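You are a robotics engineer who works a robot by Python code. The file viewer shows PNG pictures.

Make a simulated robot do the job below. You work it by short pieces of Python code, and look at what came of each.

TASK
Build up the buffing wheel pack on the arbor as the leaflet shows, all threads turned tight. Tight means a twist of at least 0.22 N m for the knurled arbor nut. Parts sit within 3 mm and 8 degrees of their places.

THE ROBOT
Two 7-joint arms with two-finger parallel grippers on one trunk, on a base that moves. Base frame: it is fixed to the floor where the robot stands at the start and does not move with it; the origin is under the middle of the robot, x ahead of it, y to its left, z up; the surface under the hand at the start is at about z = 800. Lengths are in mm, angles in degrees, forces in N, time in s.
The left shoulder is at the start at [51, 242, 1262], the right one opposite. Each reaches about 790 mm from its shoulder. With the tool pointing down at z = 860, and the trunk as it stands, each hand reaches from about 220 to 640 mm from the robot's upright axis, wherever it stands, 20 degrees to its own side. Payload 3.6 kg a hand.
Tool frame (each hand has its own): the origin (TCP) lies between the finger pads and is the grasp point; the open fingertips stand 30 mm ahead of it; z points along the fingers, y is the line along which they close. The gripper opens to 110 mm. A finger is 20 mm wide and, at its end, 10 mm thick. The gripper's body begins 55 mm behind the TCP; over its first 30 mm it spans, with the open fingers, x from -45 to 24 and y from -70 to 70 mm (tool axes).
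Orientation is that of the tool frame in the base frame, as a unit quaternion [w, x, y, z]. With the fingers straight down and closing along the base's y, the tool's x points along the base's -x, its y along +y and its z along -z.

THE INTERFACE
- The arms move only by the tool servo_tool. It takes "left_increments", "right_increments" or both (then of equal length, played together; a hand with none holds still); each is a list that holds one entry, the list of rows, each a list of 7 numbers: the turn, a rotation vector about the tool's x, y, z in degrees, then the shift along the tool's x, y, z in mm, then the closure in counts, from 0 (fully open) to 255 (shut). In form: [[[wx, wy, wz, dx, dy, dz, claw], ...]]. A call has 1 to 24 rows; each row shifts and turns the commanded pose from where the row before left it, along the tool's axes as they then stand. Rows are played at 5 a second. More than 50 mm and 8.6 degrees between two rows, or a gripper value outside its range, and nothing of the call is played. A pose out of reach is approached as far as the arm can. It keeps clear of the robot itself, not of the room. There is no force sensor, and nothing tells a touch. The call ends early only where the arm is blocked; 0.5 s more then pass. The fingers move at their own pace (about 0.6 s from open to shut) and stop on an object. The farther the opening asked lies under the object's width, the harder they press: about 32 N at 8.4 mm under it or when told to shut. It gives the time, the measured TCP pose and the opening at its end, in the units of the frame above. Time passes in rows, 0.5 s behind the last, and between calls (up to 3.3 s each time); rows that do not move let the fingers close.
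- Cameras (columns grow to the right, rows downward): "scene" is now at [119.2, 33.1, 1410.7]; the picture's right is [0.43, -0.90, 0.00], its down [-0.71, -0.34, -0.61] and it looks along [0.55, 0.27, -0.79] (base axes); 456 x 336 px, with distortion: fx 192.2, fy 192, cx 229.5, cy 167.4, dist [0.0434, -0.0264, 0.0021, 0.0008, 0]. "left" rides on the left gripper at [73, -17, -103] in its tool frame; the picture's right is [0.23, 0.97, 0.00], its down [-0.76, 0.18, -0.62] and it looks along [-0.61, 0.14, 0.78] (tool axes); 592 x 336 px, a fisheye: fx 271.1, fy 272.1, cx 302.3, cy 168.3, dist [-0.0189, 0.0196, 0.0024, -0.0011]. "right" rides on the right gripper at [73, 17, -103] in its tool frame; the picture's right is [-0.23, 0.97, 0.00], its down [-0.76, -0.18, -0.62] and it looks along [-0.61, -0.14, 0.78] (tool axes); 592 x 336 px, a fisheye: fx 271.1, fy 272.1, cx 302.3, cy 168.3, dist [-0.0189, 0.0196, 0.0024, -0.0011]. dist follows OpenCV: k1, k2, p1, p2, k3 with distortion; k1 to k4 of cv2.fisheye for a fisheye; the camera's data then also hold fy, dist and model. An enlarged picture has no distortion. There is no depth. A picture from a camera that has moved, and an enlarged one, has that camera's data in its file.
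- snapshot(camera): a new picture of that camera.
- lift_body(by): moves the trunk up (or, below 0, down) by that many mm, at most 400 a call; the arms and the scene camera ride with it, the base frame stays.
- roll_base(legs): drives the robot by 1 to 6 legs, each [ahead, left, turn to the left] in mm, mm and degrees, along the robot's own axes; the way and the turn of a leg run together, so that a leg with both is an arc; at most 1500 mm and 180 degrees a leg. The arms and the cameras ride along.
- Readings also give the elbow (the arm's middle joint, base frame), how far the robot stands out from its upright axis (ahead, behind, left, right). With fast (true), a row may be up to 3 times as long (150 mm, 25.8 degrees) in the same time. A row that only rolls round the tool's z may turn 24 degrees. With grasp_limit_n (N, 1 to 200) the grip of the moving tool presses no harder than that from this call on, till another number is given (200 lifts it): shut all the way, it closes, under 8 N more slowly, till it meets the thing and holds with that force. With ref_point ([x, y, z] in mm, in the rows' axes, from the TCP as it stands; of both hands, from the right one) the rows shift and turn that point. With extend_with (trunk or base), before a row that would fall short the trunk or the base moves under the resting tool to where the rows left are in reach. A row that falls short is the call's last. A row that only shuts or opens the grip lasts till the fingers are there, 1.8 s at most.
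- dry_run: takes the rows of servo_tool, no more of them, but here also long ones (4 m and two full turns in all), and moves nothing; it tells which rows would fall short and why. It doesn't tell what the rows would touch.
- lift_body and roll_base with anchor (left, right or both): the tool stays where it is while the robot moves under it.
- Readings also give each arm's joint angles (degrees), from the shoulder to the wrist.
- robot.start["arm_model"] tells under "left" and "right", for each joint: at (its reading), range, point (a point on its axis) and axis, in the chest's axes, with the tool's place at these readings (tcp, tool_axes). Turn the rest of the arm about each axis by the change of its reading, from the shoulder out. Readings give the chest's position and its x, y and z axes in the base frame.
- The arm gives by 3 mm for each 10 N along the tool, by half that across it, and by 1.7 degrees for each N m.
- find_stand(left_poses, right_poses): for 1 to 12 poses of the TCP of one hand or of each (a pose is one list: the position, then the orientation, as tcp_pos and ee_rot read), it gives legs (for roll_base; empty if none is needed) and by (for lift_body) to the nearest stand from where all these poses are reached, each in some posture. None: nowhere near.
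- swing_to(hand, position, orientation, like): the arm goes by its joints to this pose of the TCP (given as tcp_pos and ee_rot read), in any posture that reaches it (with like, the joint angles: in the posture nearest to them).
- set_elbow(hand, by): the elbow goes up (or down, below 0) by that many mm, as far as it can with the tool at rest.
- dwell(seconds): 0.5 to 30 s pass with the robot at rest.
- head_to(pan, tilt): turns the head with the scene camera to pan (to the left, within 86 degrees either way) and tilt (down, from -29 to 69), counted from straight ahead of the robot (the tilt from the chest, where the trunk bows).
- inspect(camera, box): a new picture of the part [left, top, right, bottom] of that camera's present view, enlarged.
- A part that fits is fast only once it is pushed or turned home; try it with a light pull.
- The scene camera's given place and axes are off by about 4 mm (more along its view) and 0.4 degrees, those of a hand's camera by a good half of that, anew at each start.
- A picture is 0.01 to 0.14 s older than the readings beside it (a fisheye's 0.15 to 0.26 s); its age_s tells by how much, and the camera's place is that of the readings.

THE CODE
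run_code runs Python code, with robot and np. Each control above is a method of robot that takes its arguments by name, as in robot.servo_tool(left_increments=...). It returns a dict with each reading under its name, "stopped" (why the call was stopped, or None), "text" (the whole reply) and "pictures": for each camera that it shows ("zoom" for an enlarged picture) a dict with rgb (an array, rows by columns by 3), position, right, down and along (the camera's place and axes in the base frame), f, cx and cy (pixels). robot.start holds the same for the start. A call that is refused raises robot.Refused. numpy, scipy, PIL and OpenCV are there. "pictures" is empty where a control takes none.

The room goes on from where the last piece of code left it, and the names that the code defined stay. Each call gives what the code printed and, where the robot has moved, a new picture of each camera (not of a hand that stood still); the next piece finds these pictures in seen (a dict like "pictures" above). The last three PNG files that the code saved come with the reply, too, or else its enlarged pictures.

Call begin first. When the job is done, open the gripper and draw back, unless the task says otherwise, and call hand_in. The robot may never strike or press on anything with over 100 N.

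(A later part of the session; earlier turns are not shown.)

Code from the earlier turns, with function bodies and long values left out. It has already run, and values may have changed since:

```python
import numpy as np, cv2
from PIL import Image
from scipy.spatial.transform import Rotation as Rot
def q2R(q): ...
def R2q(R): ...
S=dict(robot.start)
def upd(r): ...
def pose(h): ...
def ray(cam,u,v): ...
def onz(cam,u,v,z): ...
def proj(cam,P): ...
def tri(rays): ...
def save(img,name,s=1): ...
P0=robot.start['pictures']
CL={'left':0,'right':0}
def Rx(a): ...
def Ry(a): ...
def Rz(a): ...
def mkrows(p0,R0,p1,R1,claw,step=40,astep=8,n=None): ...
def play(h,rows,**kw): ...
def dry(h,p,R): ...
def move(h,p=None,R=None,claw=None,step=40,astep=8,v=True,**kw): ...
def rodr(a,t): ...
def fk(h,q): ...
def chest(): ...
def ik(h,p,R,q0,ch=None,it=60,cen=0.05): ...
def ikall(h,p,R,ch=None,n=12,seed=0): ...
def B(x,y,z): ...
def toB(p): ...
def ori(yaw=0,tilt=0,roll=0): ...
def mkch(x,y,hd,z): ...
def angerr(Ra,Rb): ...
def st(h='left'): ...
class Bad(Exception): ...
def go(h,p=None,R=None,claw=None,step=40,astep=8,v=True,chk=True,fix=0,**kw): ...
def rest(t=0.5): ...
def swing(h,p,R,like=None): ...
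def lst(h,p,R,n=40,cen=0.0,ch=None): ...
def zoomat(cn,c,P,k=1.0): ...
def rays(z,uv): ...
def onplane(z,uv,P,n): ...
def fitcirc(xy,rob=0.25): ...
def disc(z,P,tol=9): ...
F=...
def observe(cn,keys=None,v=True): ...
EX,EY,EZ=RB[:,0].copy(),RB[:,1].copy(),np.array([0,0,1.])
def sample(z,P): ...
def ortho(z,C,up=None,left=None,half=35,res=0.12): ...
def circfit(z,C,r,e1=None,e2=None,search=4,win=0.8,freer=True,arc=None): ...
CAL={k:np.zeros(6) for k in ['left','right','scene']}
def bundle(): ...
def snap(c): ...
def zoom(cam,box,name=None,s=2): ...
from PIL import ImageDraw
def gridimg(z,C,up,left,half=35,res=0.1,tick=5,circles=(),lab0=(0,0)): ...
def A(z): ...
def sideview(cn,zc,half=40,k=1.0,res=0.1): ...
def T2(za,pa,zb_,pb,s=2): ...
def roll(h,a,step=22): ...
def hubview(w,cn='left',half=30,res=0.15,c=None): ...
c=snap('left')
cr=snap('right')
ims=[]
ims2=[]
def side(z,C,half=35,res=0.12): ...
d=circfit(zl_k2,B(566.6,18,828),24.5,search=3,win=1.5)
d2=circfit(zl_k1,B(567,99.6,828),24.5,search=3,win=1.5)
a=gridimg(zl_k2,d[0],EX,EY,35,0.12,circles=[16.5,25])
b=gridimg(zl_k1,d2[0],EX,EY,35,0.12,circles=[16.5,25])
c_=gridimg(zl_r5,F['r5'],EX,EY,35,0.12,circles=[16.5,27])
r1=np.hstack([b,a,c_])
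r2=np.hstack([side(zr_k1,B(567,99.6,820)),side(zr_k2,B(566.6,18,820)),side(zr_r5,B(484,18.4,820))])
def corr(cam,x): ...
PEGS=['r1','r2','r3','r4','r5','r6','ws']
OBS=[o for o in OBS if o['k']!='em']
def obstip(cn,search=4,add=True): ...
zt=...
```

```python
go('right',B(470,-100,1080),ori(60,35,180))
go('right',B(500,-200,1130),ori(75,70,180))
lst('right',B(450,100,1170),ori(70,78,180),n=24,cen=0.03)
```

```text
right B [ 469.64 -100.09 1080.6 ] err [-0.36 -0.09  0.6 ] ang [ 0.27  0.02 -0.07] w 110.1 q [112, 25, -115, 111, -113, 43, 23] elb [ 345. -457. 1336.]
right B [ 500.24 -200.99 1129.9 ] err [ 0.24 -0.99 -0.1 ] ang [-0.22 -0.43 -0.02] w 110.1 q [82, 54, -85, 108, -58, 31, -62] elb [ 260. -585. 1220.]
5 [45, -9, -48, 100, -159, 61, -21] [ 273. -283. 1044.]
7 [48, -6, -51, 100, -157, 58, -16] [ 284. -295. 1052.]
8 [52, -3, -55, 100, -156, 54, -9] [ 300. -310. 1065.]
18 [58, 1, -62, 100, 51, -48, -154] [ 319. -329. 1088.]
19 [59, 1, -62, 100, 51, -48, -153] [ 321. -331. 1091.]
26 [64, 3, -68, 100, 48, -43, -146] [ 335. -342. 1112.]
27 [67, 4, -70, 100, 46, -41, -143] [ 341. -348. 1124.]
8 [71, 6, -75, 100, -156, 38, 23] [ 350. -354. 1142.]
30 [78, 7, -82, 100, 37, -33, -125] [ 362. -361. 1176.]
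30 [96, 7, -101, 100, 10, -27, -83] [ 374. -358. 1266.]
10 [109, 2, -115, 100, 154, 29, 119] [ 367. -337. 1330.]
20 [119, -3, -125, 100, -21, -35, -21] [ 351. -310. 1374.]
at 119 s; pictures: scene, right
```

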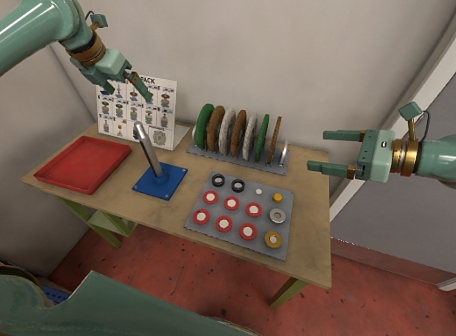

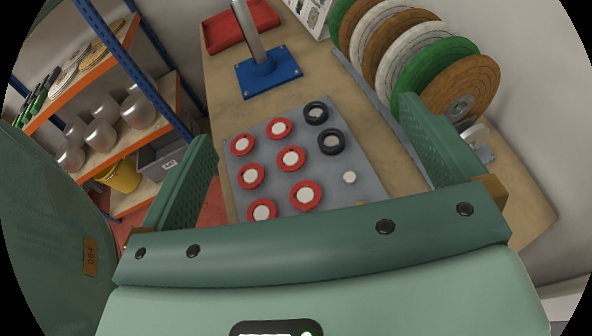

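```python
ROBS=(B(530,70,1170),ori(95,80,180));RPARK=(B(560,-340,1100),ori(80,95,180))
go('right',*ROBS);rest();zt=obstip('right')
go('right',B(530,120,1130),ori(95,88,180));rest();zt2=obstip('right')
a,_=sideview('right',1045,40,1.0,0.1)
go('right',B(540,-80,1100),ori(90,70,180));rest();observe('right',PEGS);obstip('right')
bundle()
save(a,'a.png')
```

```text
right B [ 527.18   69.53 1168.6 ] err [-2.82 -0.47 -1.4 ] ang [0.01 0.29 0.16] w 110.1 q [80, 4, -76, 63, -53, 48, -83] elb [ 363. -344. 1185.]
right tip [ 513.71  330.67 1079.09] 9.58 0.86
right B [ 532.58  119.3  1132.1 ] err [ 2.58 -0.7   2.1 ] ang [-0.2   0.12 -0.  ] w 110.1 q [72, -9, -69, 45, -50, 53, -101] elb [ 344. -275. 1154.]
right tip [ 513.42  328.89 1079.09] 9.51 0.87
right B [ 537.41  -80.81 1099.2 ] err [-2.59 -0.81 -0.8 ] ang [ 0.12 -0.36 -0.06] w 110.1 q [78, 27, -81, 80, -57, 48, -82] elb [ 338. -467. 1183.]
right r1[403.1, 103.1] r14.0; r2[402.7, 21.1] r14.0; r4[485.7, 102.6] r14.0
left [-1.54 -0.67 -1.55 -0.04  0.   -0.02] sd [0.32 0.42 0.55 0.08 0.07 0.07]
right [-0.08 -1.05 -0.45 -0.22 -0.14 -0.01] sd [0.34 0.43 0.63 0.07 0.05 0.07]
scene [ 1.35  1.55 -5.61  0.12  0.14 -0.1 ] sd [1.43 1.32 0.97 0.12 0.12 0.08]
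r1 [402.29 100.72 822.01] [0.28 0.26 0.48]
r2 [401.84  19.01 821.87] [0.27 0.23 0.44]
r3 [401.43 -62.74 821.83] [0.28 0.25 0.41]
r4 [485.03 100.22 821.93] [0.24 0.25 0.47]
r5 [484.61  18.51 821.93] [0.23 0.21 0.43]
r6 [484.18 -63.19 821.75] [0.24 0.23 0.4 ]
tip [ 512.43  327.89 1079.04] [0.22 0.22 0.38]
ws [ 401.1  -144.65  820.69] [0.32 0.3  0.4 ]
rms 0.054679696999093134
[[ 0.14  0.14 -0.23 -0.03  0.08 -0.02]
 [ 0.34  0.34  0.29 -0.11  0.12 -0.02]
 [-0.04  0.01  0.3  -0.03 -0.04  0.05]
 [-0.42 -0.4   0.01  0.11 -0.12 -0.04]
 [-0.21  0.13 -0.04 -0.01 -0.08  0.04]
 [-0.03 -0.08 -0.26  0.03 -0.01 -0.01]
 [ 0.16  0.05  0.01 -0.01  0.04  0.  ]
 [ 0.21 -0.27 -0.07  0.05  0.04  0.01]
 [-0.15  0.88  0.13 -0.1  -0.02 -0.01]
 [-0.2  -0.42 -0.09  0.07 -0.03 -0.01]
 [ 0.3   0.29  0.05 -0.05  0.05  0.01]
 [-0.14 -0.49 -0.11  0.08 -0.02 -0.01]
 [ 0.12 -0.21 -0.07  0.09  0.08  0.01]
 [-0.01 -0.12  0.    0.05 -0.04 -0.02]
 [-0.07 -0.32 -0.27  0.1  -0.1  -0.02]
 [-0.3   0.16  0.11 -0.07 -0.06 -0.01]
 [-0.01  0.23  0.27 -0.08  0.    0.04]
 [ 0.01  0.12  0.04 -0.05  0.    0.  ]
 [ 0.06 -0.08 -0.03  0.03  0.02  0.01]
 [ 0.17  0.17 -0.07 -0.08  0.08 -0.  ]
 [ 0.01  0.05  0.05 -0.03  0.01 -0.  ]
 [ 0.01  0.04 -0.05 -0.02  0.   -0.02]
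 [-0.01 -0.09 -0.03  0.05 -0.01  0.02]]
at 125 s; pictures: scene, right, a.png
```

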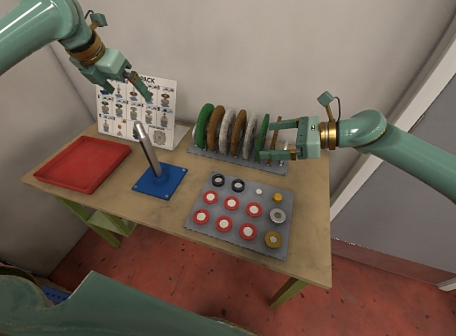

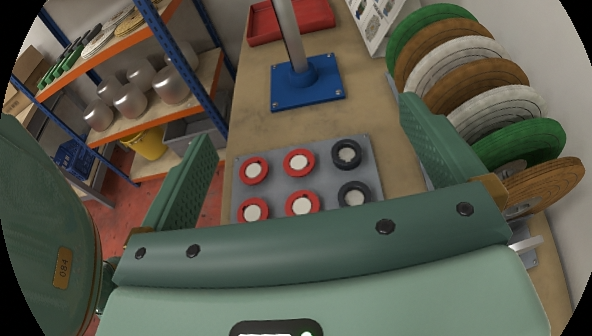

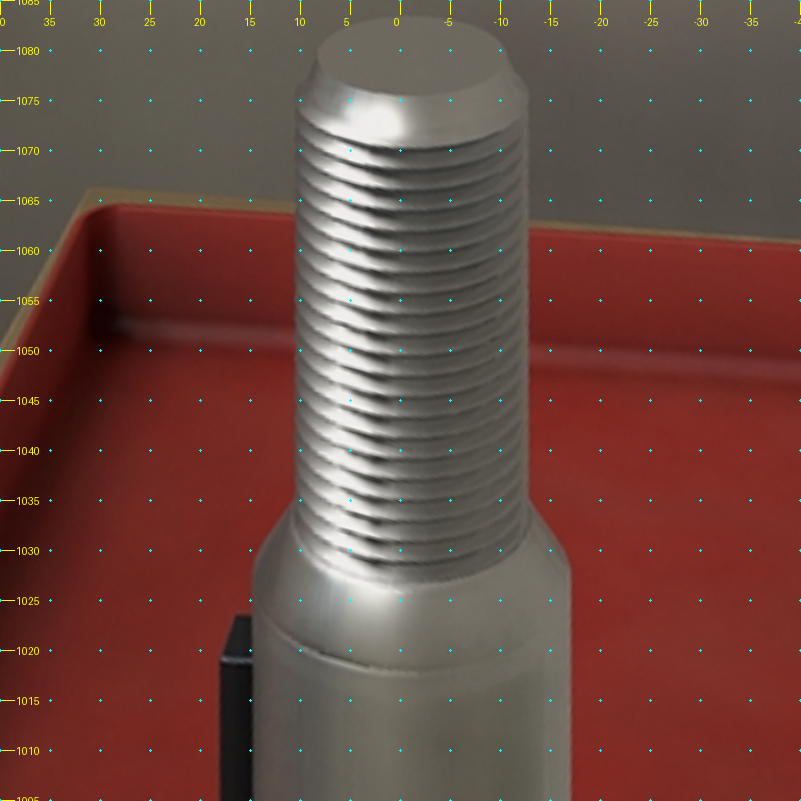

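```python
AX=F['tip'].copy()
go('right',*RPARK)
go('left',B(500,200,1170),ori(0,25,180))
go('left',B(520,100,1000),ori(0,10,180));rest()
p0,R0=pose('left');cmd=p0.copy()
for d in [(0,0,-20),(0,0,-20),(0,0,20),(0,20,0),(0,20,0),(0,-20,0),(0,-1,0),(0,1,0),(0,1,0),(0,1,0),(1,0,0),(1,0,0),(-1,0,0),(-1,0,0),(0,0,0),(0,0,0),(0,0,1),(0,0,1),(0,0,-1),(0,0,-1)]:
    dd=B(*d);cmd+=dd
    play('left',[[0,0,0,*(R0.T@dd),0]]);a=toB(pose('left')[0]-cmd);rest();b=toB(pose('left')[0]-cmd)
    print(d,a,b,toB(angerr(pose('left')[1],R0)))
```

```text
right B [ 560.23 -339.41 1098.  ] err [ 0.23  0.59 -2.  ] ang [ 0.03 -0.07  0.12] w 110.1 q [56, 48, -57, 68, -38, 80, -123] elb [ 245. -566. 1134.]
left B [ 500.88  196.77 1170.  ] err [ 0.88 -3.23  0.  ] ang [-0.14  0.34  0.09] w 109.9 q [96, 63, -77, 114, 111, -105, -96] elb [ 223.  397. 1278.]
left B [520.22 101.56 997.2 ] err [ 0.22  1.56 -2.8 ] ang [0.03 0.06 0.18] w 109.9 q [83, 43, -87, 99, 101, -97, -93] elb [ 304.  322. 1209.]
(0, 0, -20) [0.39 0.32 1.1 ] [-0.17  0.15  0.6 ] [0. 0. 0.]
(0, 0, -20) [ 1.31 -0.53  0.7 ] [ 1.19 -0.61  0.8 ] [0. 0. 0.]
(0, 0, 20) [-0.15  0.24  1.2 ] [-0.22  0.36  1.2 ] [0. 0. 0.]
(0, 20, 0) [-0.76  0.49  1.9 ] [-0.62  0.25  1.9 ] [ 0.1  -0.01  0.12]
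(0, 20, 0) [-1.29  1.13  0.3 ] [-1.14  0.89  0.5 ] [ 0.1  -0.01  0.12]
(0, -20, 0) [0.16 0.47 1.9 ] [-0.04  0.52  1.9 ] [ 0.1  -0.01  0.12]
(0, -1, 0) [0.01 0.06 1.  ] [0.13 0.14 1.  ] [ 0.1  -0.01  0.12]
(0, 1, 0) [ 0.13 -0.86  1.  ] [-1.2  -0.02  1.  ] [ 0.11 -0.01  0.01]
(0, 1, 0) [-0.28  0.61  1.5 ] [0.06 0.73 1.8 ] [ 0.1  -0.01  0.12]
(0, 1, 0) [1.2  0.17 1.9 ] [1.13 0.29 1.8 ] [ 0.1  -0.01  0.12]
(1, 0, 0) [0.56 0.39 2.3 ] [0.64 0.27 2.4 ] [ 0.1  -0.01  0.12]
(1, 0, 0) [-0.9   0.61  1.5 ] [-1.04  0.44  1.5 ] [ 0.1  -0.01  0.12]
(-1, 0, 0) [ 0.03 -0.1   0.7 ] [-0.02 -0.29  0.9 ] [ 0.1  -0.01  0.12]
(-1, 0, 0) [0.25 0.1  1.5 ] [0.28 0.19 1.5 ] [ 0.1  -0.01  0.12]
(0, 0, 0) [-0.11 -0.12  1.1 ] [-0.21 -0.1   1.  ] [ 0.1  -0.01  0.12]
(0, 0, 0) [-0.11 -0.12  1.  ] [-0.11 -0.12  1.  ] [ 0.1  -0.01  0.12]
(0, 0, 1) [ 0.3  -0.12  0.6 ] [ 0.52 -1.72  1.  ] [ 0.1  -0.01  0.12]
(0, 0, 1) [ 0.01 -2.11  0.5 ] [ 0.04 -2.02  0.5 ] [ 0.1  -0.01  0.12]
(0, 0, -1) [ 0.25 -1.14  1.  ] [ 0.25 -1.14  1.  ] [ 0.1  -0.01  0.12]
(0, 0, -1) [0.3  0.29 2.2 ] [0.45 0.46 1.8 ] [ 0.1  -0.01  0.12]
at 151 s; pictures: scene, right, left
```

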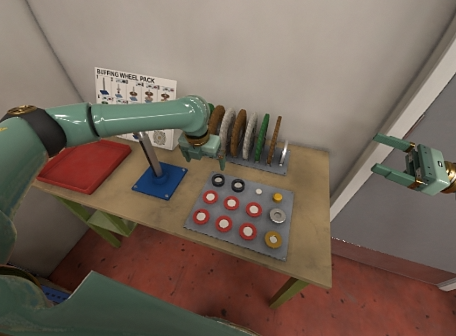

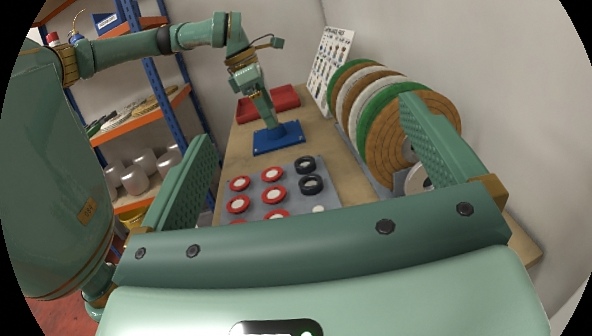

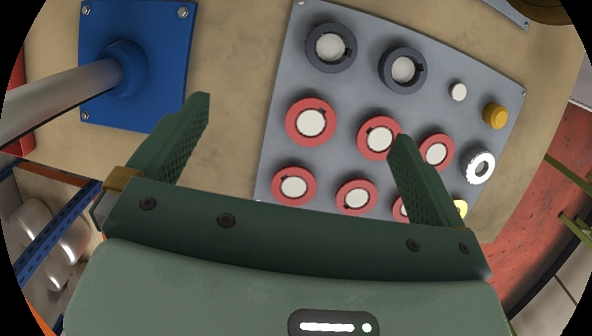

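```python
CMD={'left':[cmd+B(0,0,1.3),R0.copy()],'right':list(pose('right'))}
def resync(h): CMD[h]=list(pose(h))
def play(h,rows,**kw):
    r=None
    for i in range(0,len(rows),24):
        r=upd(robot.servo_tool(**{h+'_increments':[rows[i:i+24]]},**kw))
        if r['stopped']: print('STOPPED',r['stopped']); resync(h); break
        p,R=CMD[h]
        for w in rows[i:i+24]:
            p=p+R@np.array(w[3:6]);R=R@Rot.from_rotvec(w[:3],degrees=True).as_matrix()
        CMD[h]=[p,R]
    return r
def dev(h='left'):
    p,R=pose(h);return toB(p-CMD[h][0]),toB(angerr(R,CMD[h][1]))
def filt(h,k=0.3):
    p,R=pose(h);c=CMD[h];c[0]=c[0]+k*(p-c[0]);c[1]=Rot.from_rotvec(k*angerr(R,c[1]),degrees=True).as_matrix()@c[1]
def pathrows(h,way,step=40,astep=8):
    p0,R0=CMD[h];rows=[]
    for p,R in way:
        p=p0 if p is None else np.array(p,float);R=R0 if R is None else R
        rows+=mkrows(p0,R0,p,R,CL[h],step,astep);p0,R0=p,R
    return rows
def check(h,rows):
    if len(rows)>24:
        # merge rows
        k=int(np.ceil(len(rows)/24));out=[]
        for i in range(0,len(rows),k):
            p=np.zeros(3);R=np.eye(3)
            for w in rows[i:i+k]: p=p+R@np.array(w[3:6]);R=R@Rot.from_rotvec(w[:3],degrees=True).as_matrix()
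            out.append([float(x) for x in [*Rot.from_matrix(R).as_rotvec(degrees=True),*p,w[6]]])
        rows=out
    t=robot.dry_run(**{h+'_increments':[rows]})['text']
    if 'every row is in reach' not in t: print(t); raise Bad('dry')
def rep(h,tag=''):
    d,a=dev(h);print(tag,h,'B',toB(pose(h)[0]).round(1).tolist(),'dev',d.round(1).tolist(),a.round(1).tolist(),'w',S[h+'_width'],'q',np.round(S[h+'_joint angles']).astype(int).tolist(),'elb',toB(S[h+'_elbow']).round().astype(int).tolist())
def path(h,way,claw=None,step=40,astep=8,v=True,chk=True,free=True,**kw):
    if claw is not None: CL[h]=claw
    rows=pathrows(h,way,step,astep)
    if chk: check(h,rows)
    r=play(h,rows,**kw)
    if r['stopped']: st(h); raise Bad(r['stopped'])
    if v: rep(h)
    if free: filt(h)
    return r
def go(h,p=None,R=None,**kw): return path(h,[(p,R)],**kw)
def swing(h,p,R,like=None):
    kw={} if like is None else dict(like=[float(x) for x in like])
    r=upd(robot.swing_to(hand=h,position=[float(x) for x in p],orientation=R2q(R),**kw))
    if r['stopped']: print(r['stopped']);resync(h);raise Bad(r['stopped'])
    CMD[h]=[np.array(p,float),R];rep(h,'swing');filt(h,0.5); return r
def cnt(w): return float(np.clip((110-w)/110*255,0,255))
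def grip(h,w,n=2,**kw):
    CL[h]=cnt(w);play(h,[[0,0,0,0,0,0,CL[h]]]*n,**kw);return S[h+'_width']
def keyway(z,C,e1=None,e2=None,thr=7,prior=None):
    e1=EX if e1 is None else e1;e2=EY if e2 is None else e2
    an=np.arange(-180,180,0.25) if prior is None else prior+np.arange(-25,25,0.25);t=np.radians(an)
    ra=np.arange(18.2,20.21,0.4);la=np.arange(-6.5,6.51,0.25)
    RA,LA=[x.ravel() for x in np.meshgrid(ra,la)]
    x=RA*np.cos(t)[:,None]-LA*np.sin(t)[:,None];y=RA*np.sin(t)[:,None]+LA*np.cos(t)[:,None]
    im=sample(z,np.array(C)+x[...,None]*e1+y[...,None]*e2)
    out=np.abs(LA)>4.4
    ref=np.nanmedian(im[:,np.abs(LA)>5.2],axis=1,keepdims=True)
    m=np.nan_to_num(np.clip(np.abs(im-ref).max(2)/thr-0.5,0,1))
    sc=m[:,~out].mean(1)-m[:,out].mean(1)*1.0
    i=sc.argmax();sel=(sc>sc[i]-0.03)&(np.abs((an-an[i]+180)%360-180)<6)
    return float(an[i]+(((an-an[i]+180)%360-180)[sel]).mean()),float(sc[i])
def overlay(z,C,ang,e1=None,e2=None,half=30,res=0.14,circles=(),txt=''):
    e1=EX if e1 is None else e1;e2=EY if e2 is None else e2
    im=Image.fromarray(gridimg(z,C,e1,e2,half,res,tick=10,circles=circles));d=ImageDraw.Draw(im);m=(im.width-1)/2
    if ang is not None:
        t=np.radians(ang);P=lambda r,l:(m-(r*np.sin(t)+l*np.cos(t))/res,m-(r*np.cos(t)-l*np.sin(t))/res)
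        for l in(-4.35,4.35): d.line([P(21.5,l),P(25,l)],fill=(0,255,0));d.line([P(8,l),P(14,l)],fill=(0,255,0))
    d.text((40,30),txt,fill=(255,255,255));return np.array(im)
def tile(ims,name,n=4):
    h=max(i.shape[0] for i in ims);w=max(i.shape[1] for i in ims);rows=[]
    ims=[np.pad(i,((0,h-i.shape[0]),(0,w-i.shape[1]),(0,0))) for i in ims]
    n=min(n,len(ims));ims+=[np.zeros_like(ims[0])]*(-len(ims)%n)
    big=np.vstack([np.hstack(ims[i:i+n]) for i in range(0,len(ims),n)]);save(big,name,min(1,1750/big.shape[1],1500/big.shape[0]))
F['k1']=B(567.6,99.8,828.2);F['k2']=B(567.2,18.1,828.2)
KW={};RC={}
def meas(k,cn='left',c=None):
    c=c or snap(cn);z=zoomat(cn,c,F[k]);r=25.6 if k[0]=='k' else 27.6
    d=circfit(z,F[k],r,search=3,win=0.8);a,s=keyway(z,d[0],thr=4 if k[0]=='k' else 10)
    KW[k]=a;RC[k]=d[0];print(k,toB(d[0]),round(d[1],2),round(d[2],2),'key',round(a,1),round(s,2))
    return overlay(z,d[0],a,circles=[d[1]],txt=k)
go('left',B(480,20,1010),ori(0,25,180));c=snap('left')
ims=[meas(k,c=c) for k in ['k1','k2','r4','r5']]
go('left',B(400,0,1010),ori(0,25,180));c=snap('left')
ims+=[meas(k,c=c) for k in ['r6','r1','r2','r3']]
tile(ims,'a.png')
```

```text
left B [478.1, 20.2, 1009.4] dev [-1.9, 0.2, -0.6] [0.2, -0.0, 0.0] w 109.9 q [82, 37, -90, 117, 83, -101, -67] elb [318, 299, 1200]
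k1 [567.78 100.31 828.2 ] 25.76 0.78 key -90.2 0.88
k2 [567.28  18.79 828.2 ] 25.81 0.83 key -58.1 0.97
r4 [485.27 100.68 821.93] 27.77 0.78 key -26.6 0.92
r5 [484.63  19.22 821.93] 27.65 0.69 key 66.4 0.9
 left B [398.0, -0.4, 1010.1] dev [-2.0, -0.4, 0.1] [0.1, -0.0, -0.1] w 109.9 q [84, 35, -95, 131, 86, -110, -47] elb [327, 289, 1201]
r6 [482.61 -62.59 821.75] 27.6 0.73 key 160.1 0.89
r1 [400.45 101.5  822.01] 27.84 0.56 key 165.4 0.43
r2 [399.97  19.76 821.87] 27.9 0.81 key 144.6 0.9
r3 [399.49 -62.38 821.83] 27.68 0.81 key -121.5 0.94
at 153 s; pictures: scene, left, a.png
```

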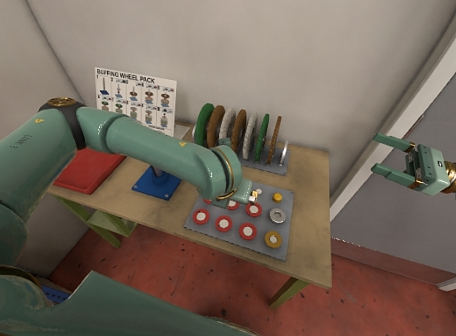

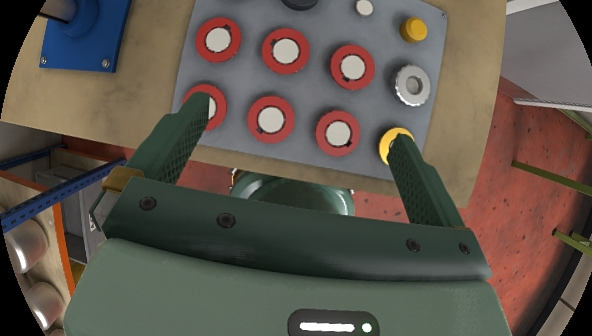

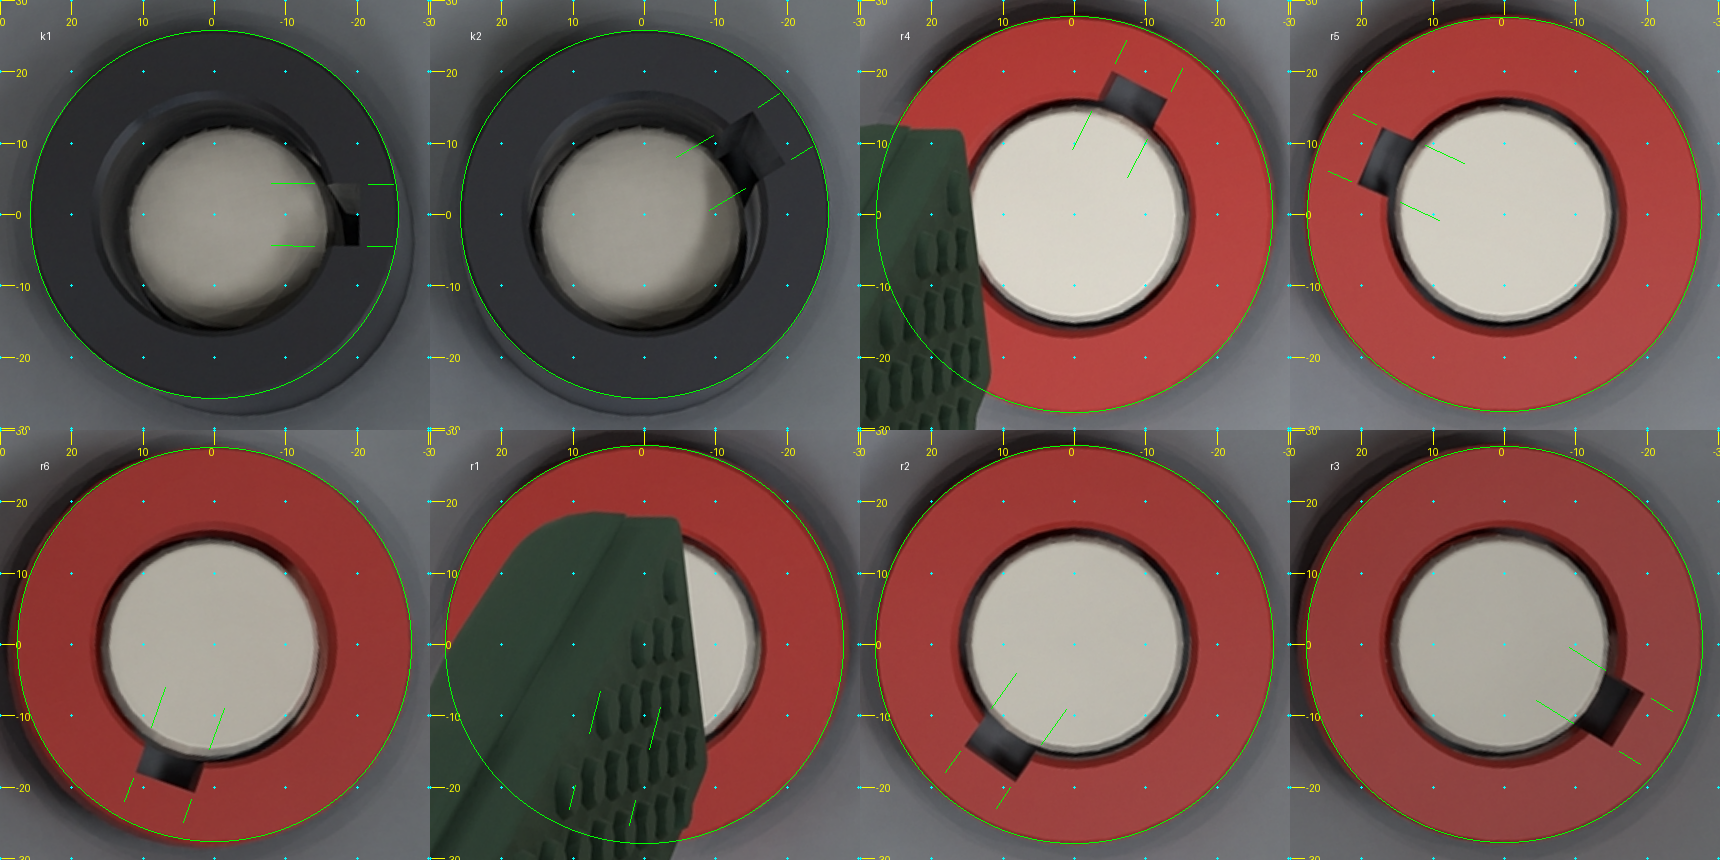

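```python
def wrap(a): return (a+180)%360-180
def turn(h,a,step=15,ref=None):
    """turn about world z by a (deg) with vertical tool"""
    return roll(h,-a,step)
def spin(k,target=180,yc=80,look=False):
    d=wrap(target-KW[k]);C=F[k];zt=842.5;y0=yc-d/2
    up=np.array([C[0],C[1],900.])
    go('left',np.array([C[0],C[1],max(900,min(CMD['left'][0][2],960))]),ori(y0,0,180),claw=cnt(70),v=False)
    go('left',up,v=False)
    go('left',np.array([C[0],C[1],zt]),step=20)
    if look: return
    spin2(k,d)
def spin2(k,d):
    w=grip('left',0,3,grasp_limit_n=15);print('grip',w,dev())
    if not 47<w<58: raise Bad('width')
    turn('left',d);rep('left');grip('left',70,3);KW[k]=wrap(KW[k]+d)
    go('left',CMD['left'][0]+[0,0,60],step=30,v=False)
go('left',B(480,60,1000),ori(40,10,180));rest();im=meas('r1')
go('left',B(540,90,1000),ori(120,0,180))
spin('k1',180,120,look=True)
cr=snap('right');z=zoomat('right',cr,F['k1']);tile([im,z['rgb']],'a.png')
```

```text
left B [481.3, 59.5, 1000.2] dev [1.3, -0.5, 0.2] [0.1, 0.2, -0.0] w 109.9 q [86, 36, -92, 105, 106, -107, -37] elb [326, 296, 1220]
r1 [401.99 102.59 822.01] 27.58 0.68 key 50.4 0.9
 left B [540.1, 87.8, 1002.3] dev [0.1, -2.2, 2.3] [0.2, -0.3, 0.1] w 109.9 q [90, 35, -95, 84, 116, -98, 20] elb [333, 286, 1234]
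 left B [568.1, 98.9, 843.2] dev [0.5, -0.9, 0.7] [-0.1, -0.0, -0.2] w 70.0 q [75, 23, -100, 55, 106, -77, 41] elb [341, 225, 1155]
at 162 s; pictures: scene, left, a.png
```

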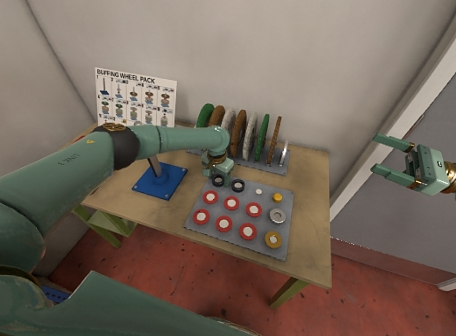

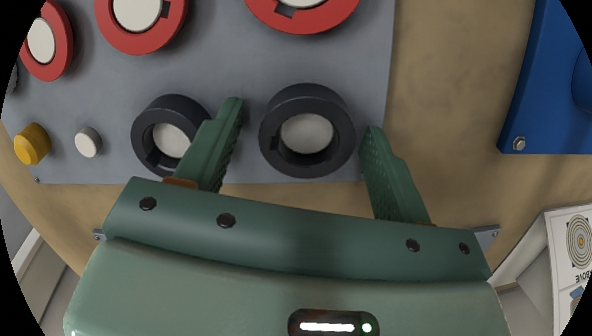

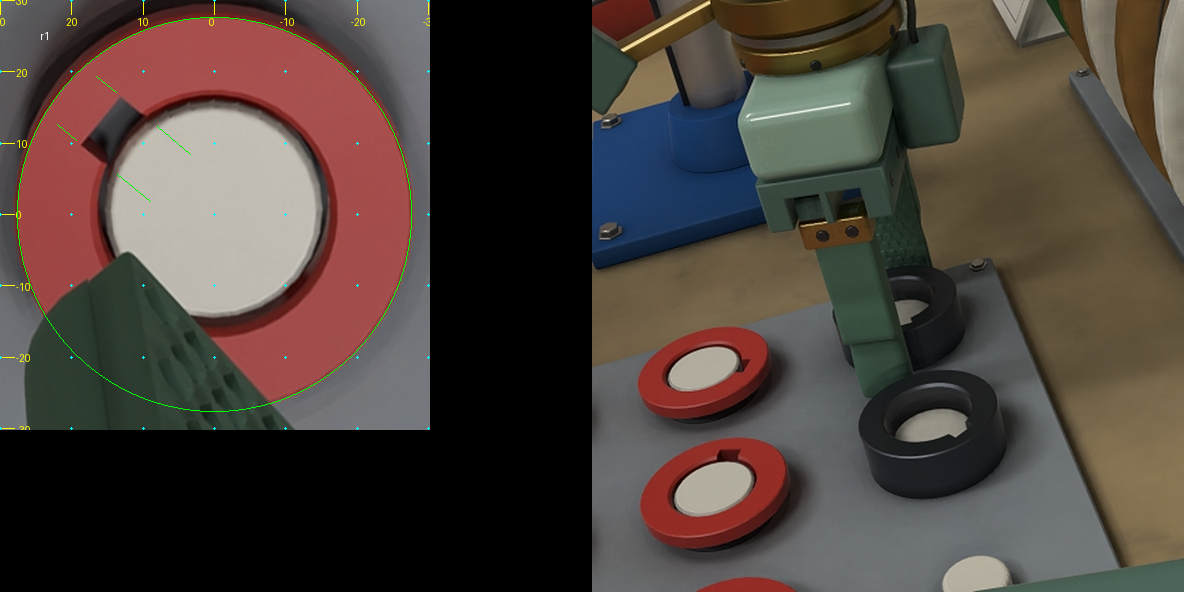

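```python
CT={'left':[],'right':[]}
def addct(h):
    c=snap(h)['raw'];p,R=pose(h);Rc=np.c_[c['right'],c['down'],c['along']]
    CT[h].append((R.T@(c['position']-p),R.T@Rc))
def camtool(z,h):
    p=np.mean([a for a,b in CT[h]],0);Rm=Rot.from_matrix([b for a,b in CT[h]]).mean().as_matrix()
    o={k:v for k,v in z.items() if k!='raw'};o['position']=p;o['right'],o['down'],o['along']=Rm.T
    return corr(o,CAL[h])
def camat(z,h,p,R):
    o=camtool(z,h);o['position']=p+R@o['position']
    for k in('right','down','along'):o[k]=R@o[k]
    return o
for h in CT:
    c=P0[h];p=np.array(robot.start[h+'_tcp_pos']);R=q2R(robot.start[h+'_ee_rot']);CT[h].append((R.T@(c['position']-p),R.T@np.c_[c['right'],c['down'],c['along']]))
rest();addct('left');addct('right');print(CT)
c=snap('left');z=zoomat('left',c,F['k1'],1.2);zc_=camat(z,'left',*CMD['left'])
d=circfit(zc_,F['k1'],25.7,search=3);print('collar per CMD',toB(d[0]),d[1:])
spin2('k1',wrap(180-KW['k1']));rest();addct('left')
tile([meas('k1')],'a.png')
```

```text
{'left': [(array([  74.4,  -16.7, -105.1]), array([[ 0.23, -0.76, -0.61],
       [ 0.97,  0.18,  0.14],
       [ 0.  , -0.62,  0.78]])), (array([  74.98,  -18.12, -104.48]), array([[ 0.23, -0.76, -0.61],
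       [ 0.97,  0.18,  0.14],
       [-0.  , -0.62,  0.78]]))], 'right': [(array([  73.11,   17.7 , -103.85]), array([[-0.23, -0.76, -0.61],
       [ 0.97, -0.18, -0.14],
       [-0.  , -0.62,  0.78]])), (array([  72.76,   17.97, -102.16]), array([[-0.23, -0.76, -0.61],
       [ 0.97, -0.18, -0.14],
       [-0.  , -0.62,  0.78]]))]}
collar per CMD [567.24 100.54 828.2 ] (25.71342542243908, 0.5444444444444444)
grip 51.6 (array([2.  , 0.61, 0.29]), array([ 0.06,  0.08, -0.12]))
 left B [570.3, 100.0, 843.0] dev [2.6, 0.5, 0.3] [0.3, 0.4, 0.0] w 51.6 q [72, 23, -93, 55, 102, -81, -47] elb [332, 228, 1145]
k1 [568.17  98.36 828.2 ] 25.59 0.8 key 180.0 0.78
at 169 s; pictures: scene, left, a.png
```

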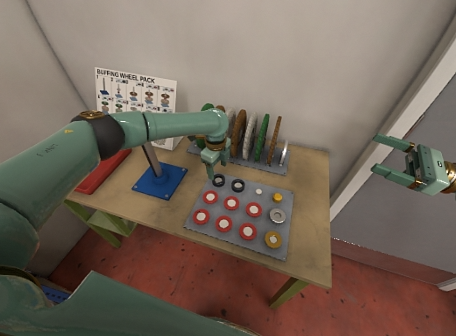

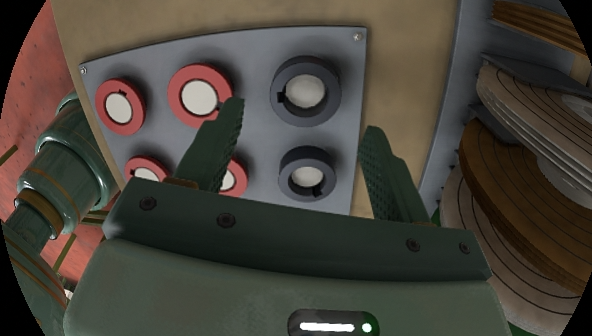

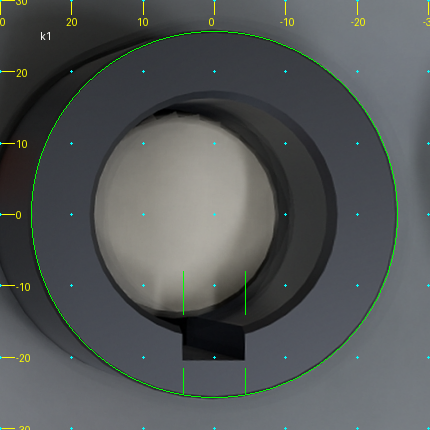

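```python
def rest(t=0.5):
    r=upd(robot.dwell(seconds=t));addct('left');return r
for k,yc in [('k2',120),('r4',100),('r5',90),('r6',70),('r3',60),('r2',70),('r1',80)]:
    spin(k,180,yc);rest()
go('left',B(480,20,1010),ori(0,25,180));rest();c=snap('left')
ims=[meas(k,c=c) for k in ['k1','k2','r5']]
go('left',B(410,25,1030),ori(0,30,180));rest();c=snap('left')
ims+=[meas(k,c=c) for k in ['r4','r6','r1','r2','r3']]
tile(ims,'a.png')
print(np.array([a for a,b in CT['left']]))
```

```text
left B [567.9, 16.8, 842.1] dev [0.7, -1.3, -0.4] [0.1, 0.2, -0.1] w 69.8 q [77, 11, -105, 50, 109, -77, 64] elb [354, 166, 1156]
grip 51.7 (array([ 0.47,  0.14, -0.68]), array([ 0.2 ,  0.21, -0.1 ]))
 left B [567.9, 18.5, 840.7] dev [0.5, 0.7, -1.7] [0.1, -0.1, -0.2] w 51.7 q [73, 12, -96, 50, 103, -81, -57] elb [346, 171, 1147]
 left B [485.3, 101.0, 840.8] dev [0.3, 0.8, -1.7] [-0.0, 0.2, 0.0] w 69.7 q [80, 34, -111, 84, 99, -70, 71] elb [317, 286, 1181]
grip 54.9 (array([0.71, 0.41, 0.11]), array([-0.  ,  0.14,  0.02]))
 left B [485.5, 101.5, 841.8] dev [0.3, 1.0, -0.2] [0.2, -0.2, -0.3] w 54.9 q [75, 36, -103, 85, 96, -76, -81] elb [314, 294, 1161]
 left B [485.4, 19.7, 842.8] dev [0.8, 1.1, 0.3] [-0.0, 0.1, -0.1] w 70.0 q [76, 24, -104, 80, 97, -78, -64] elb [334, 235, 1158]
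grip 55.3 (array([-0.38,  0.83,  0.31]), array([-0.01,  0.06, -0.07]))
 left B [484.9, 17.6, 843.3] dev [0.0, -1.2, 0.7] [-0.1, -0.3, 0.2] w 55.3 q [80, 23, -110, 81, 99, -73, 50] elb [344, 231, 1173]
 left B [483.6, -62.7, 841.8] dev [-0.6, 0.5, -0.7] [-0.0, 0.2, 0.1] w 70.1 q [75, 12, -104, 72, 99, -80, -31] elb [351, 168, 1150]
grip 54.8 (array([ 0.06,  0.57, -0.49]), array([ 0.08, -0.09,  0.09]))
 left B [483.9, -63.7, 842.5] dev [-0.1, -0.6, 0.2] [-0.1, -0.2, 0.1] w 54.8 q [75, 12, -104, 72, 99, -80, -11] elb [353, 166, 1151]
 left B [402.6, -60.8, 841.9] dev [1.1, 2.0, -0.6] [0.1, 0.0, -0.2] w 70.0 q [76, 16, -110, 93, 91, -79, 16] elb [350, 194, 1154]
grip 55.2 (array([ 2.38,  0.35, -0.42]), array([0.02, 0.09, 0.01]))
 left B [403.6, -61.9, 842.2] dev [1.8, 0.3, -0.1] [0.3, -0.1, -0.2] w 55.2 q [76, 17, -109, 93, 91, -81, -43] elb [345, 196, 1151]
 left B [402.6, 17.0, 842.6] dev [0.7, -2.0, 0.1] [-0.0, 0.1, -0.2] w 69.7 q [77, 30, -110, 101, 89, -77, -28] elb [328, 265, 1164]
grip 54.7 (array([-0.43,  0.18, -0.73]), array([ 0.12, -0.02,  0.33]))
 left B [401.5, 18.5, 842.3] dev [-0.6, 0.1, -0.2] [0.3, -0.0, 0.2] w 54.7 q [76, 30, -110, 101, 88, -78, 9] elb [326, 265, 1162]
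 left B [400.8, 100.6, 841.7] dev [-1.5, -0.1, -0.8] [0.1, -0.1, 0.2] w 70.0 q [74, 44, -107, 104, 87, -76, -75] elb [283, 330, 1166]
grip 55.2 (array([-1.22, -0.23, -0.06]), array([0.19, 0.3 , 0.06]))
 left B [403.1, 100.8, 843.4] dev [1.2, 0.1, 1.1] [0.0, -0.0, 0.1] w 55.2 q [73, 44, -106, 105, 87, -77, 55] elb [283, 329, 1164]
 left B [481.3, 21.6, 1010.6] dev [1.3, 1.6, 0.6] [0.1, -0.3, -0.3] w 69.8 q [91, 37, -100, 116, 83, -92, -67] elb [324, 294, 1237]
k1 [567.24  98.51 828.2 ] 25.91 0.77 key 180.0 0.93
k2 [565.95  16.78 828.2 ] 25.93 0.82 key 180.1 0.92
r5 [482.78  17.07 821.93] 27.78 0.7 key 180.0 0.88
 left B [410.2, 22.9, 1030.1] dev [0.2, -2.1, 0.1] [-0.4, 0.2, 0.0] w 69.8 q [94, 39, -104, 135, 81, -102, -48] elb [319, 310, 1246]
r4 [483.97  99.95 821.93] 27.94 0.76 key 178.9 0.88
r6 [483.3  -63.66 821.75] 27.76 0.74 key -180.5 0.86
r1 [401.46 100.24 822.01] 27.84 0.38 key 40.2 0.75
r2 [401.62  18.76 821.87] 28.01 0.82 key -179.1 0.89
r3 [402.2  -63.1  821.83] 27.57 0.58 key 180.1 0.89
[[  74.4   -16.7  -105.1 ]
 [  74.98  -18.12 -104.48]
 [  71.65  -18.47 -104.57]
 [  72.37  -18.33 -105.48]
 [  72.43  -17.33 -104.38]
 [  74.28  -18.99 -104.81]
 [  72.29  -18.63 -105.34]
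 [  71.97  -17.61 -104.49]
 [  73.02  -17.61 -103.2 ]
 [  71.16  -17.36 -105.6 ]
 [  72.53  -14.72 -105.89]
 [  73.54  -16.75 -104.77]]
at 240 s; pictures: scene, left, a.png
```

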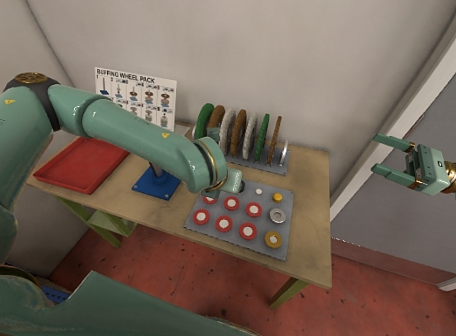

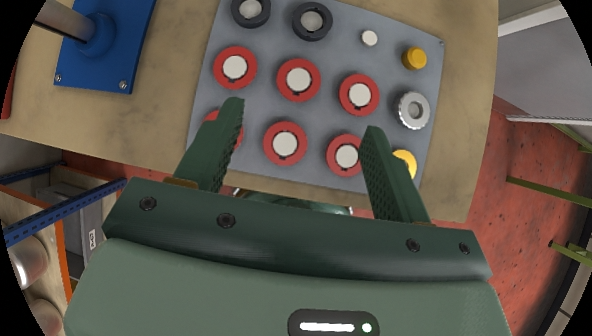

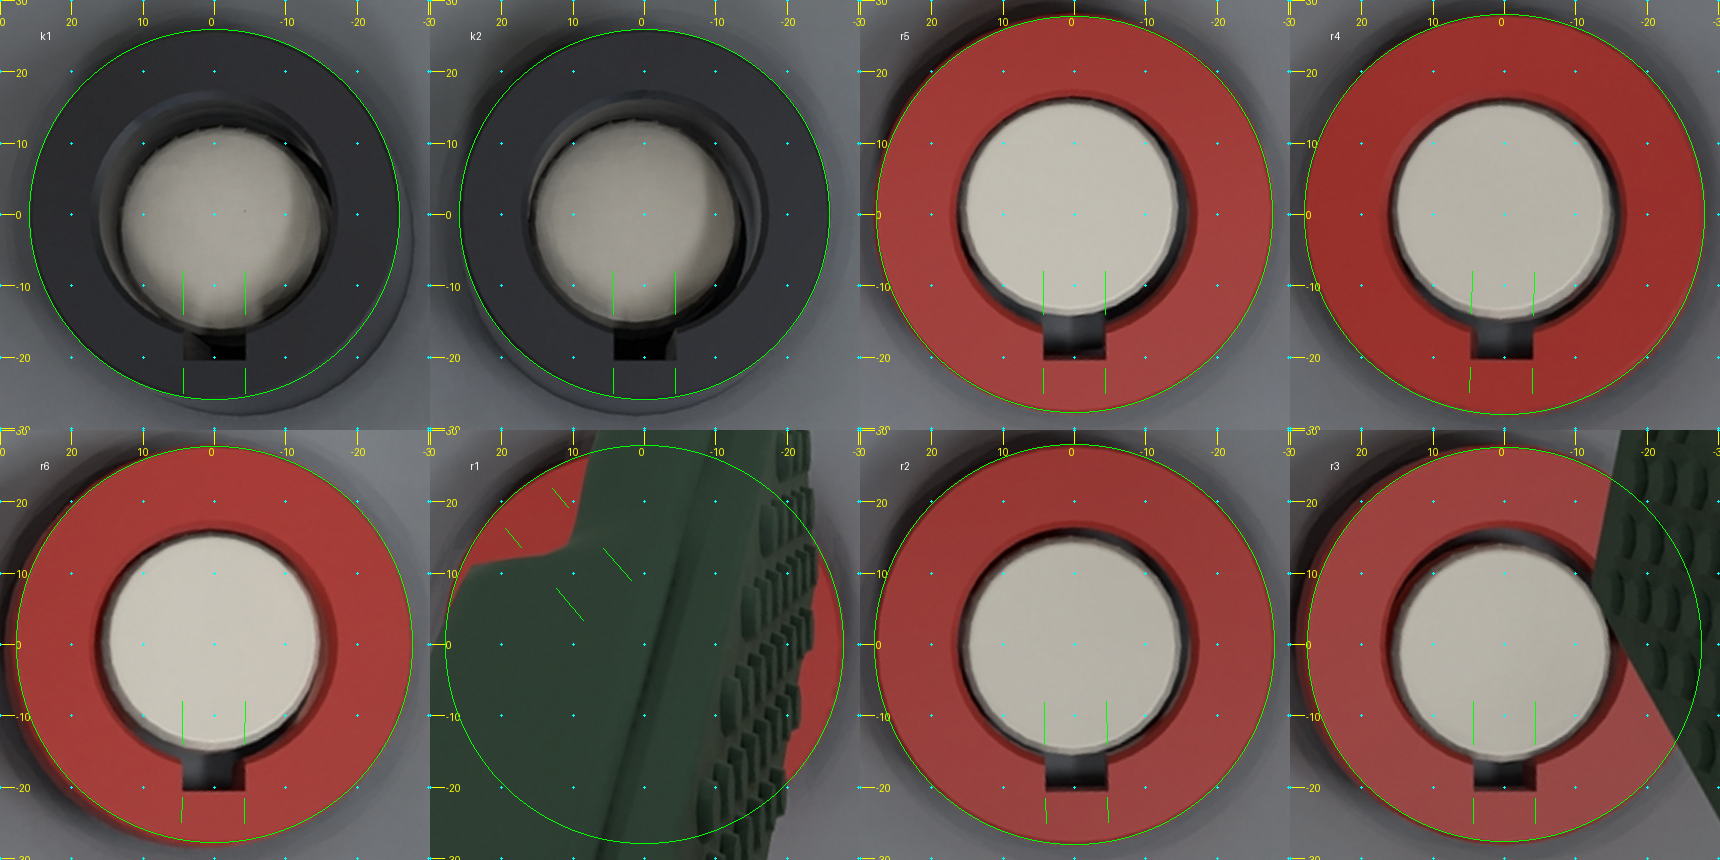

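```python
KW['r1']=180
OFF=np.array([-4.5,0,25.]);TILT=55
def ringpose(C,yaw=0,off=None):
    R=ori(yaw,TILT,180);return np.array(C)-R@(OFF if off is None else off),R
C=B(567.7,99.3,819.5)
p,R=ringpose(C+[0,0,110]);go('left',p,R,claw=cnt(72));rest()
cr=snap('right');p,R=CMD['left']
z=zoomat('right',cr,p+R@[20,0,-90],1.6)
a=gridimg(z,p+R@[20,0,-90],R[:,0],-R[:,2],150,0.25,tick=20,lab0=(20,90));save(a,'a.png')
print(toB(cr['position']))
```

```text
left B [550.3, 101.3, 947.9] dev [0.5, 2.0, 0.4] [0.3, 0.2, 0.1] w 72.0 q [77, 46, -108, 110, 26, -73, -60] elb [286, 336, 1181]
[ 559.05 -449.37 1164.81]
at 242 s; pictures: scene, left, a.png
```

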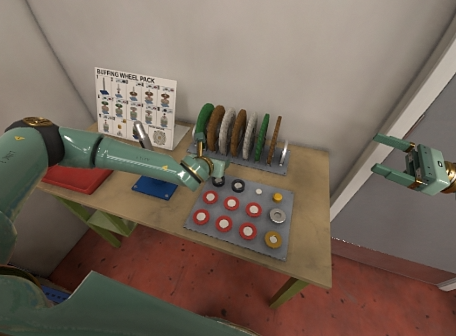

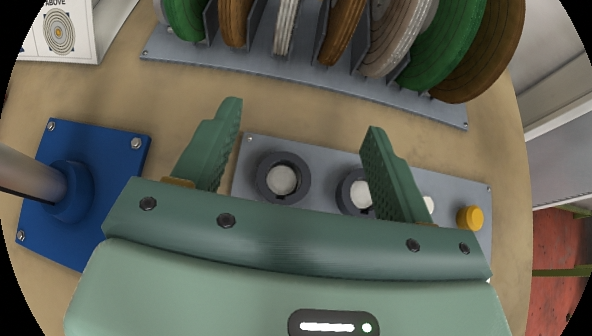

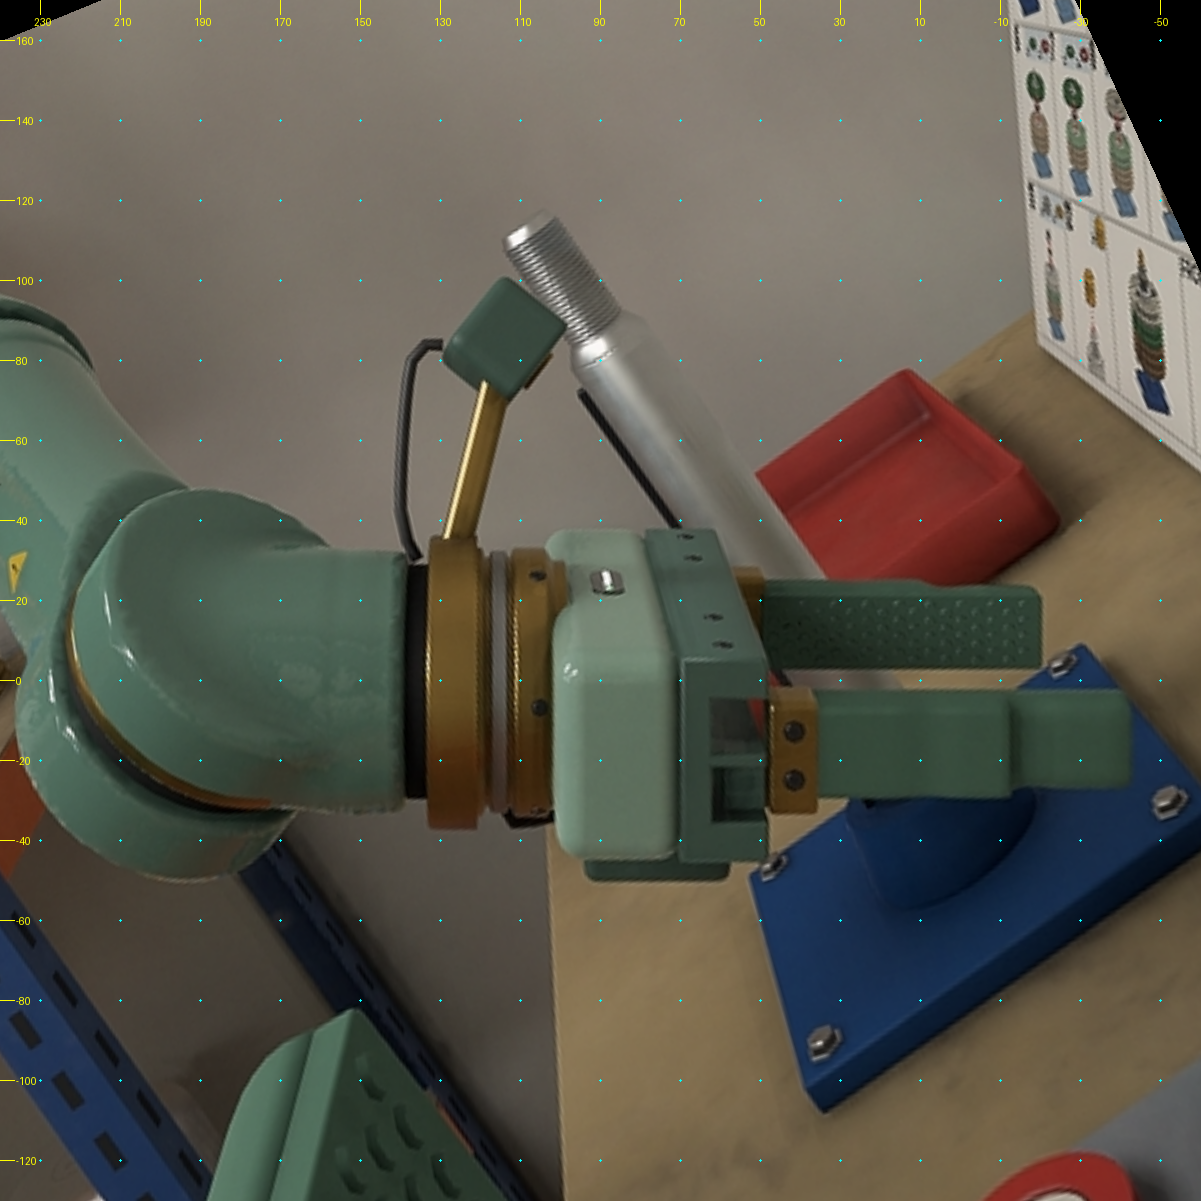

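```python
UPT=(ori(0,TILT,180).T@EZ);FWT=(ori(0,TILT,180).T@EX);LFT=(ori(0,TILT,180).T@EY)   # ring axes in tool frame
def inhand(kind,name=None):
    """ring in tool frame"""
    r,h,thr={'k':(25.8,9.0,4),'r':(27.75,3.0,10)}[kind]
    c=camtool(snap('left'),'left');C0=OFF+UPT*h
    z=camtool(zoomat('left',c,C0,1.25),'left')
    d=circfit(z,C0,r,FWT,LFT,search=4,win=0.8)
    a,s=keyway(z,d[0],FWT,LFT,thr=thr,prior=180)
    print('inhand top centre',d[0],'rel',np.array([(d[0]-C0)@FWT,(d[0]-C0)@LFT]),'r',round(d[1],2),round(d[2],2),'key',round(a,1),round(s,2))
    return d[0],a,overlay(z,d[0],a,FWT,LFT,half=34,res=0.12,circles=[d[1]]),z
p,R=ringpose(C);go('left',p+[0,0,30],R,v=False);go('left',p,R,step=15);rest()
_=inhand('k')
w=grip('left',0,3,grasp_limit_n=25);print(w,dev())
go('left',p+[0,0,25],R,step=10);go('left',p+[0,0,90],R);rest()
Ch,ka,im,z=inhand('k')
cr=snap('right');z2=zoomat('right',cr,C+[0,0,90])
tile([_[2],im,z2['rgb']],'a.png')
```

```text
left B [551.1, 99.0, 839.0] dev [1.3, -0.3, 1.5] [-0.3, -0.2, 0.1] w 72.0 q [65, 38, -110, 91, 9, -64, -52] elb [284, 303, 1122]
inhand top centre [ 2.57 -1.86 19.41] rel [-0.52  1.86] r 25.7 0.66 key 180.2 0.77
51.3 (array([1.14, 0.26, 1.23]), array([-0.01, -0.02,  0.29]))
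 left B [548.5, 100.4, 861.3] dev [-1.3, 1.1, -1.2] [-0.2, 0.0, 0.3] w 51.3 q [68, 39, -111, 96, 12, -66, -53] elb [285, 310, 1139]
 left B [550.6, 99.9, 927.4] dev [0.8, 0.6, -0.1] [-0.2, 0.0, 0.3] w 51.3 q [75, 44, -108, 107, 22, -71, -58] elb [283, 329, 1174]
inhand top centre [ 1.99 -0.86 18.57] rel [-1.54  0.86] r 25.57 0.87 key 179.5 0.81
at 248 s; pictures: scene, left, a.png
```

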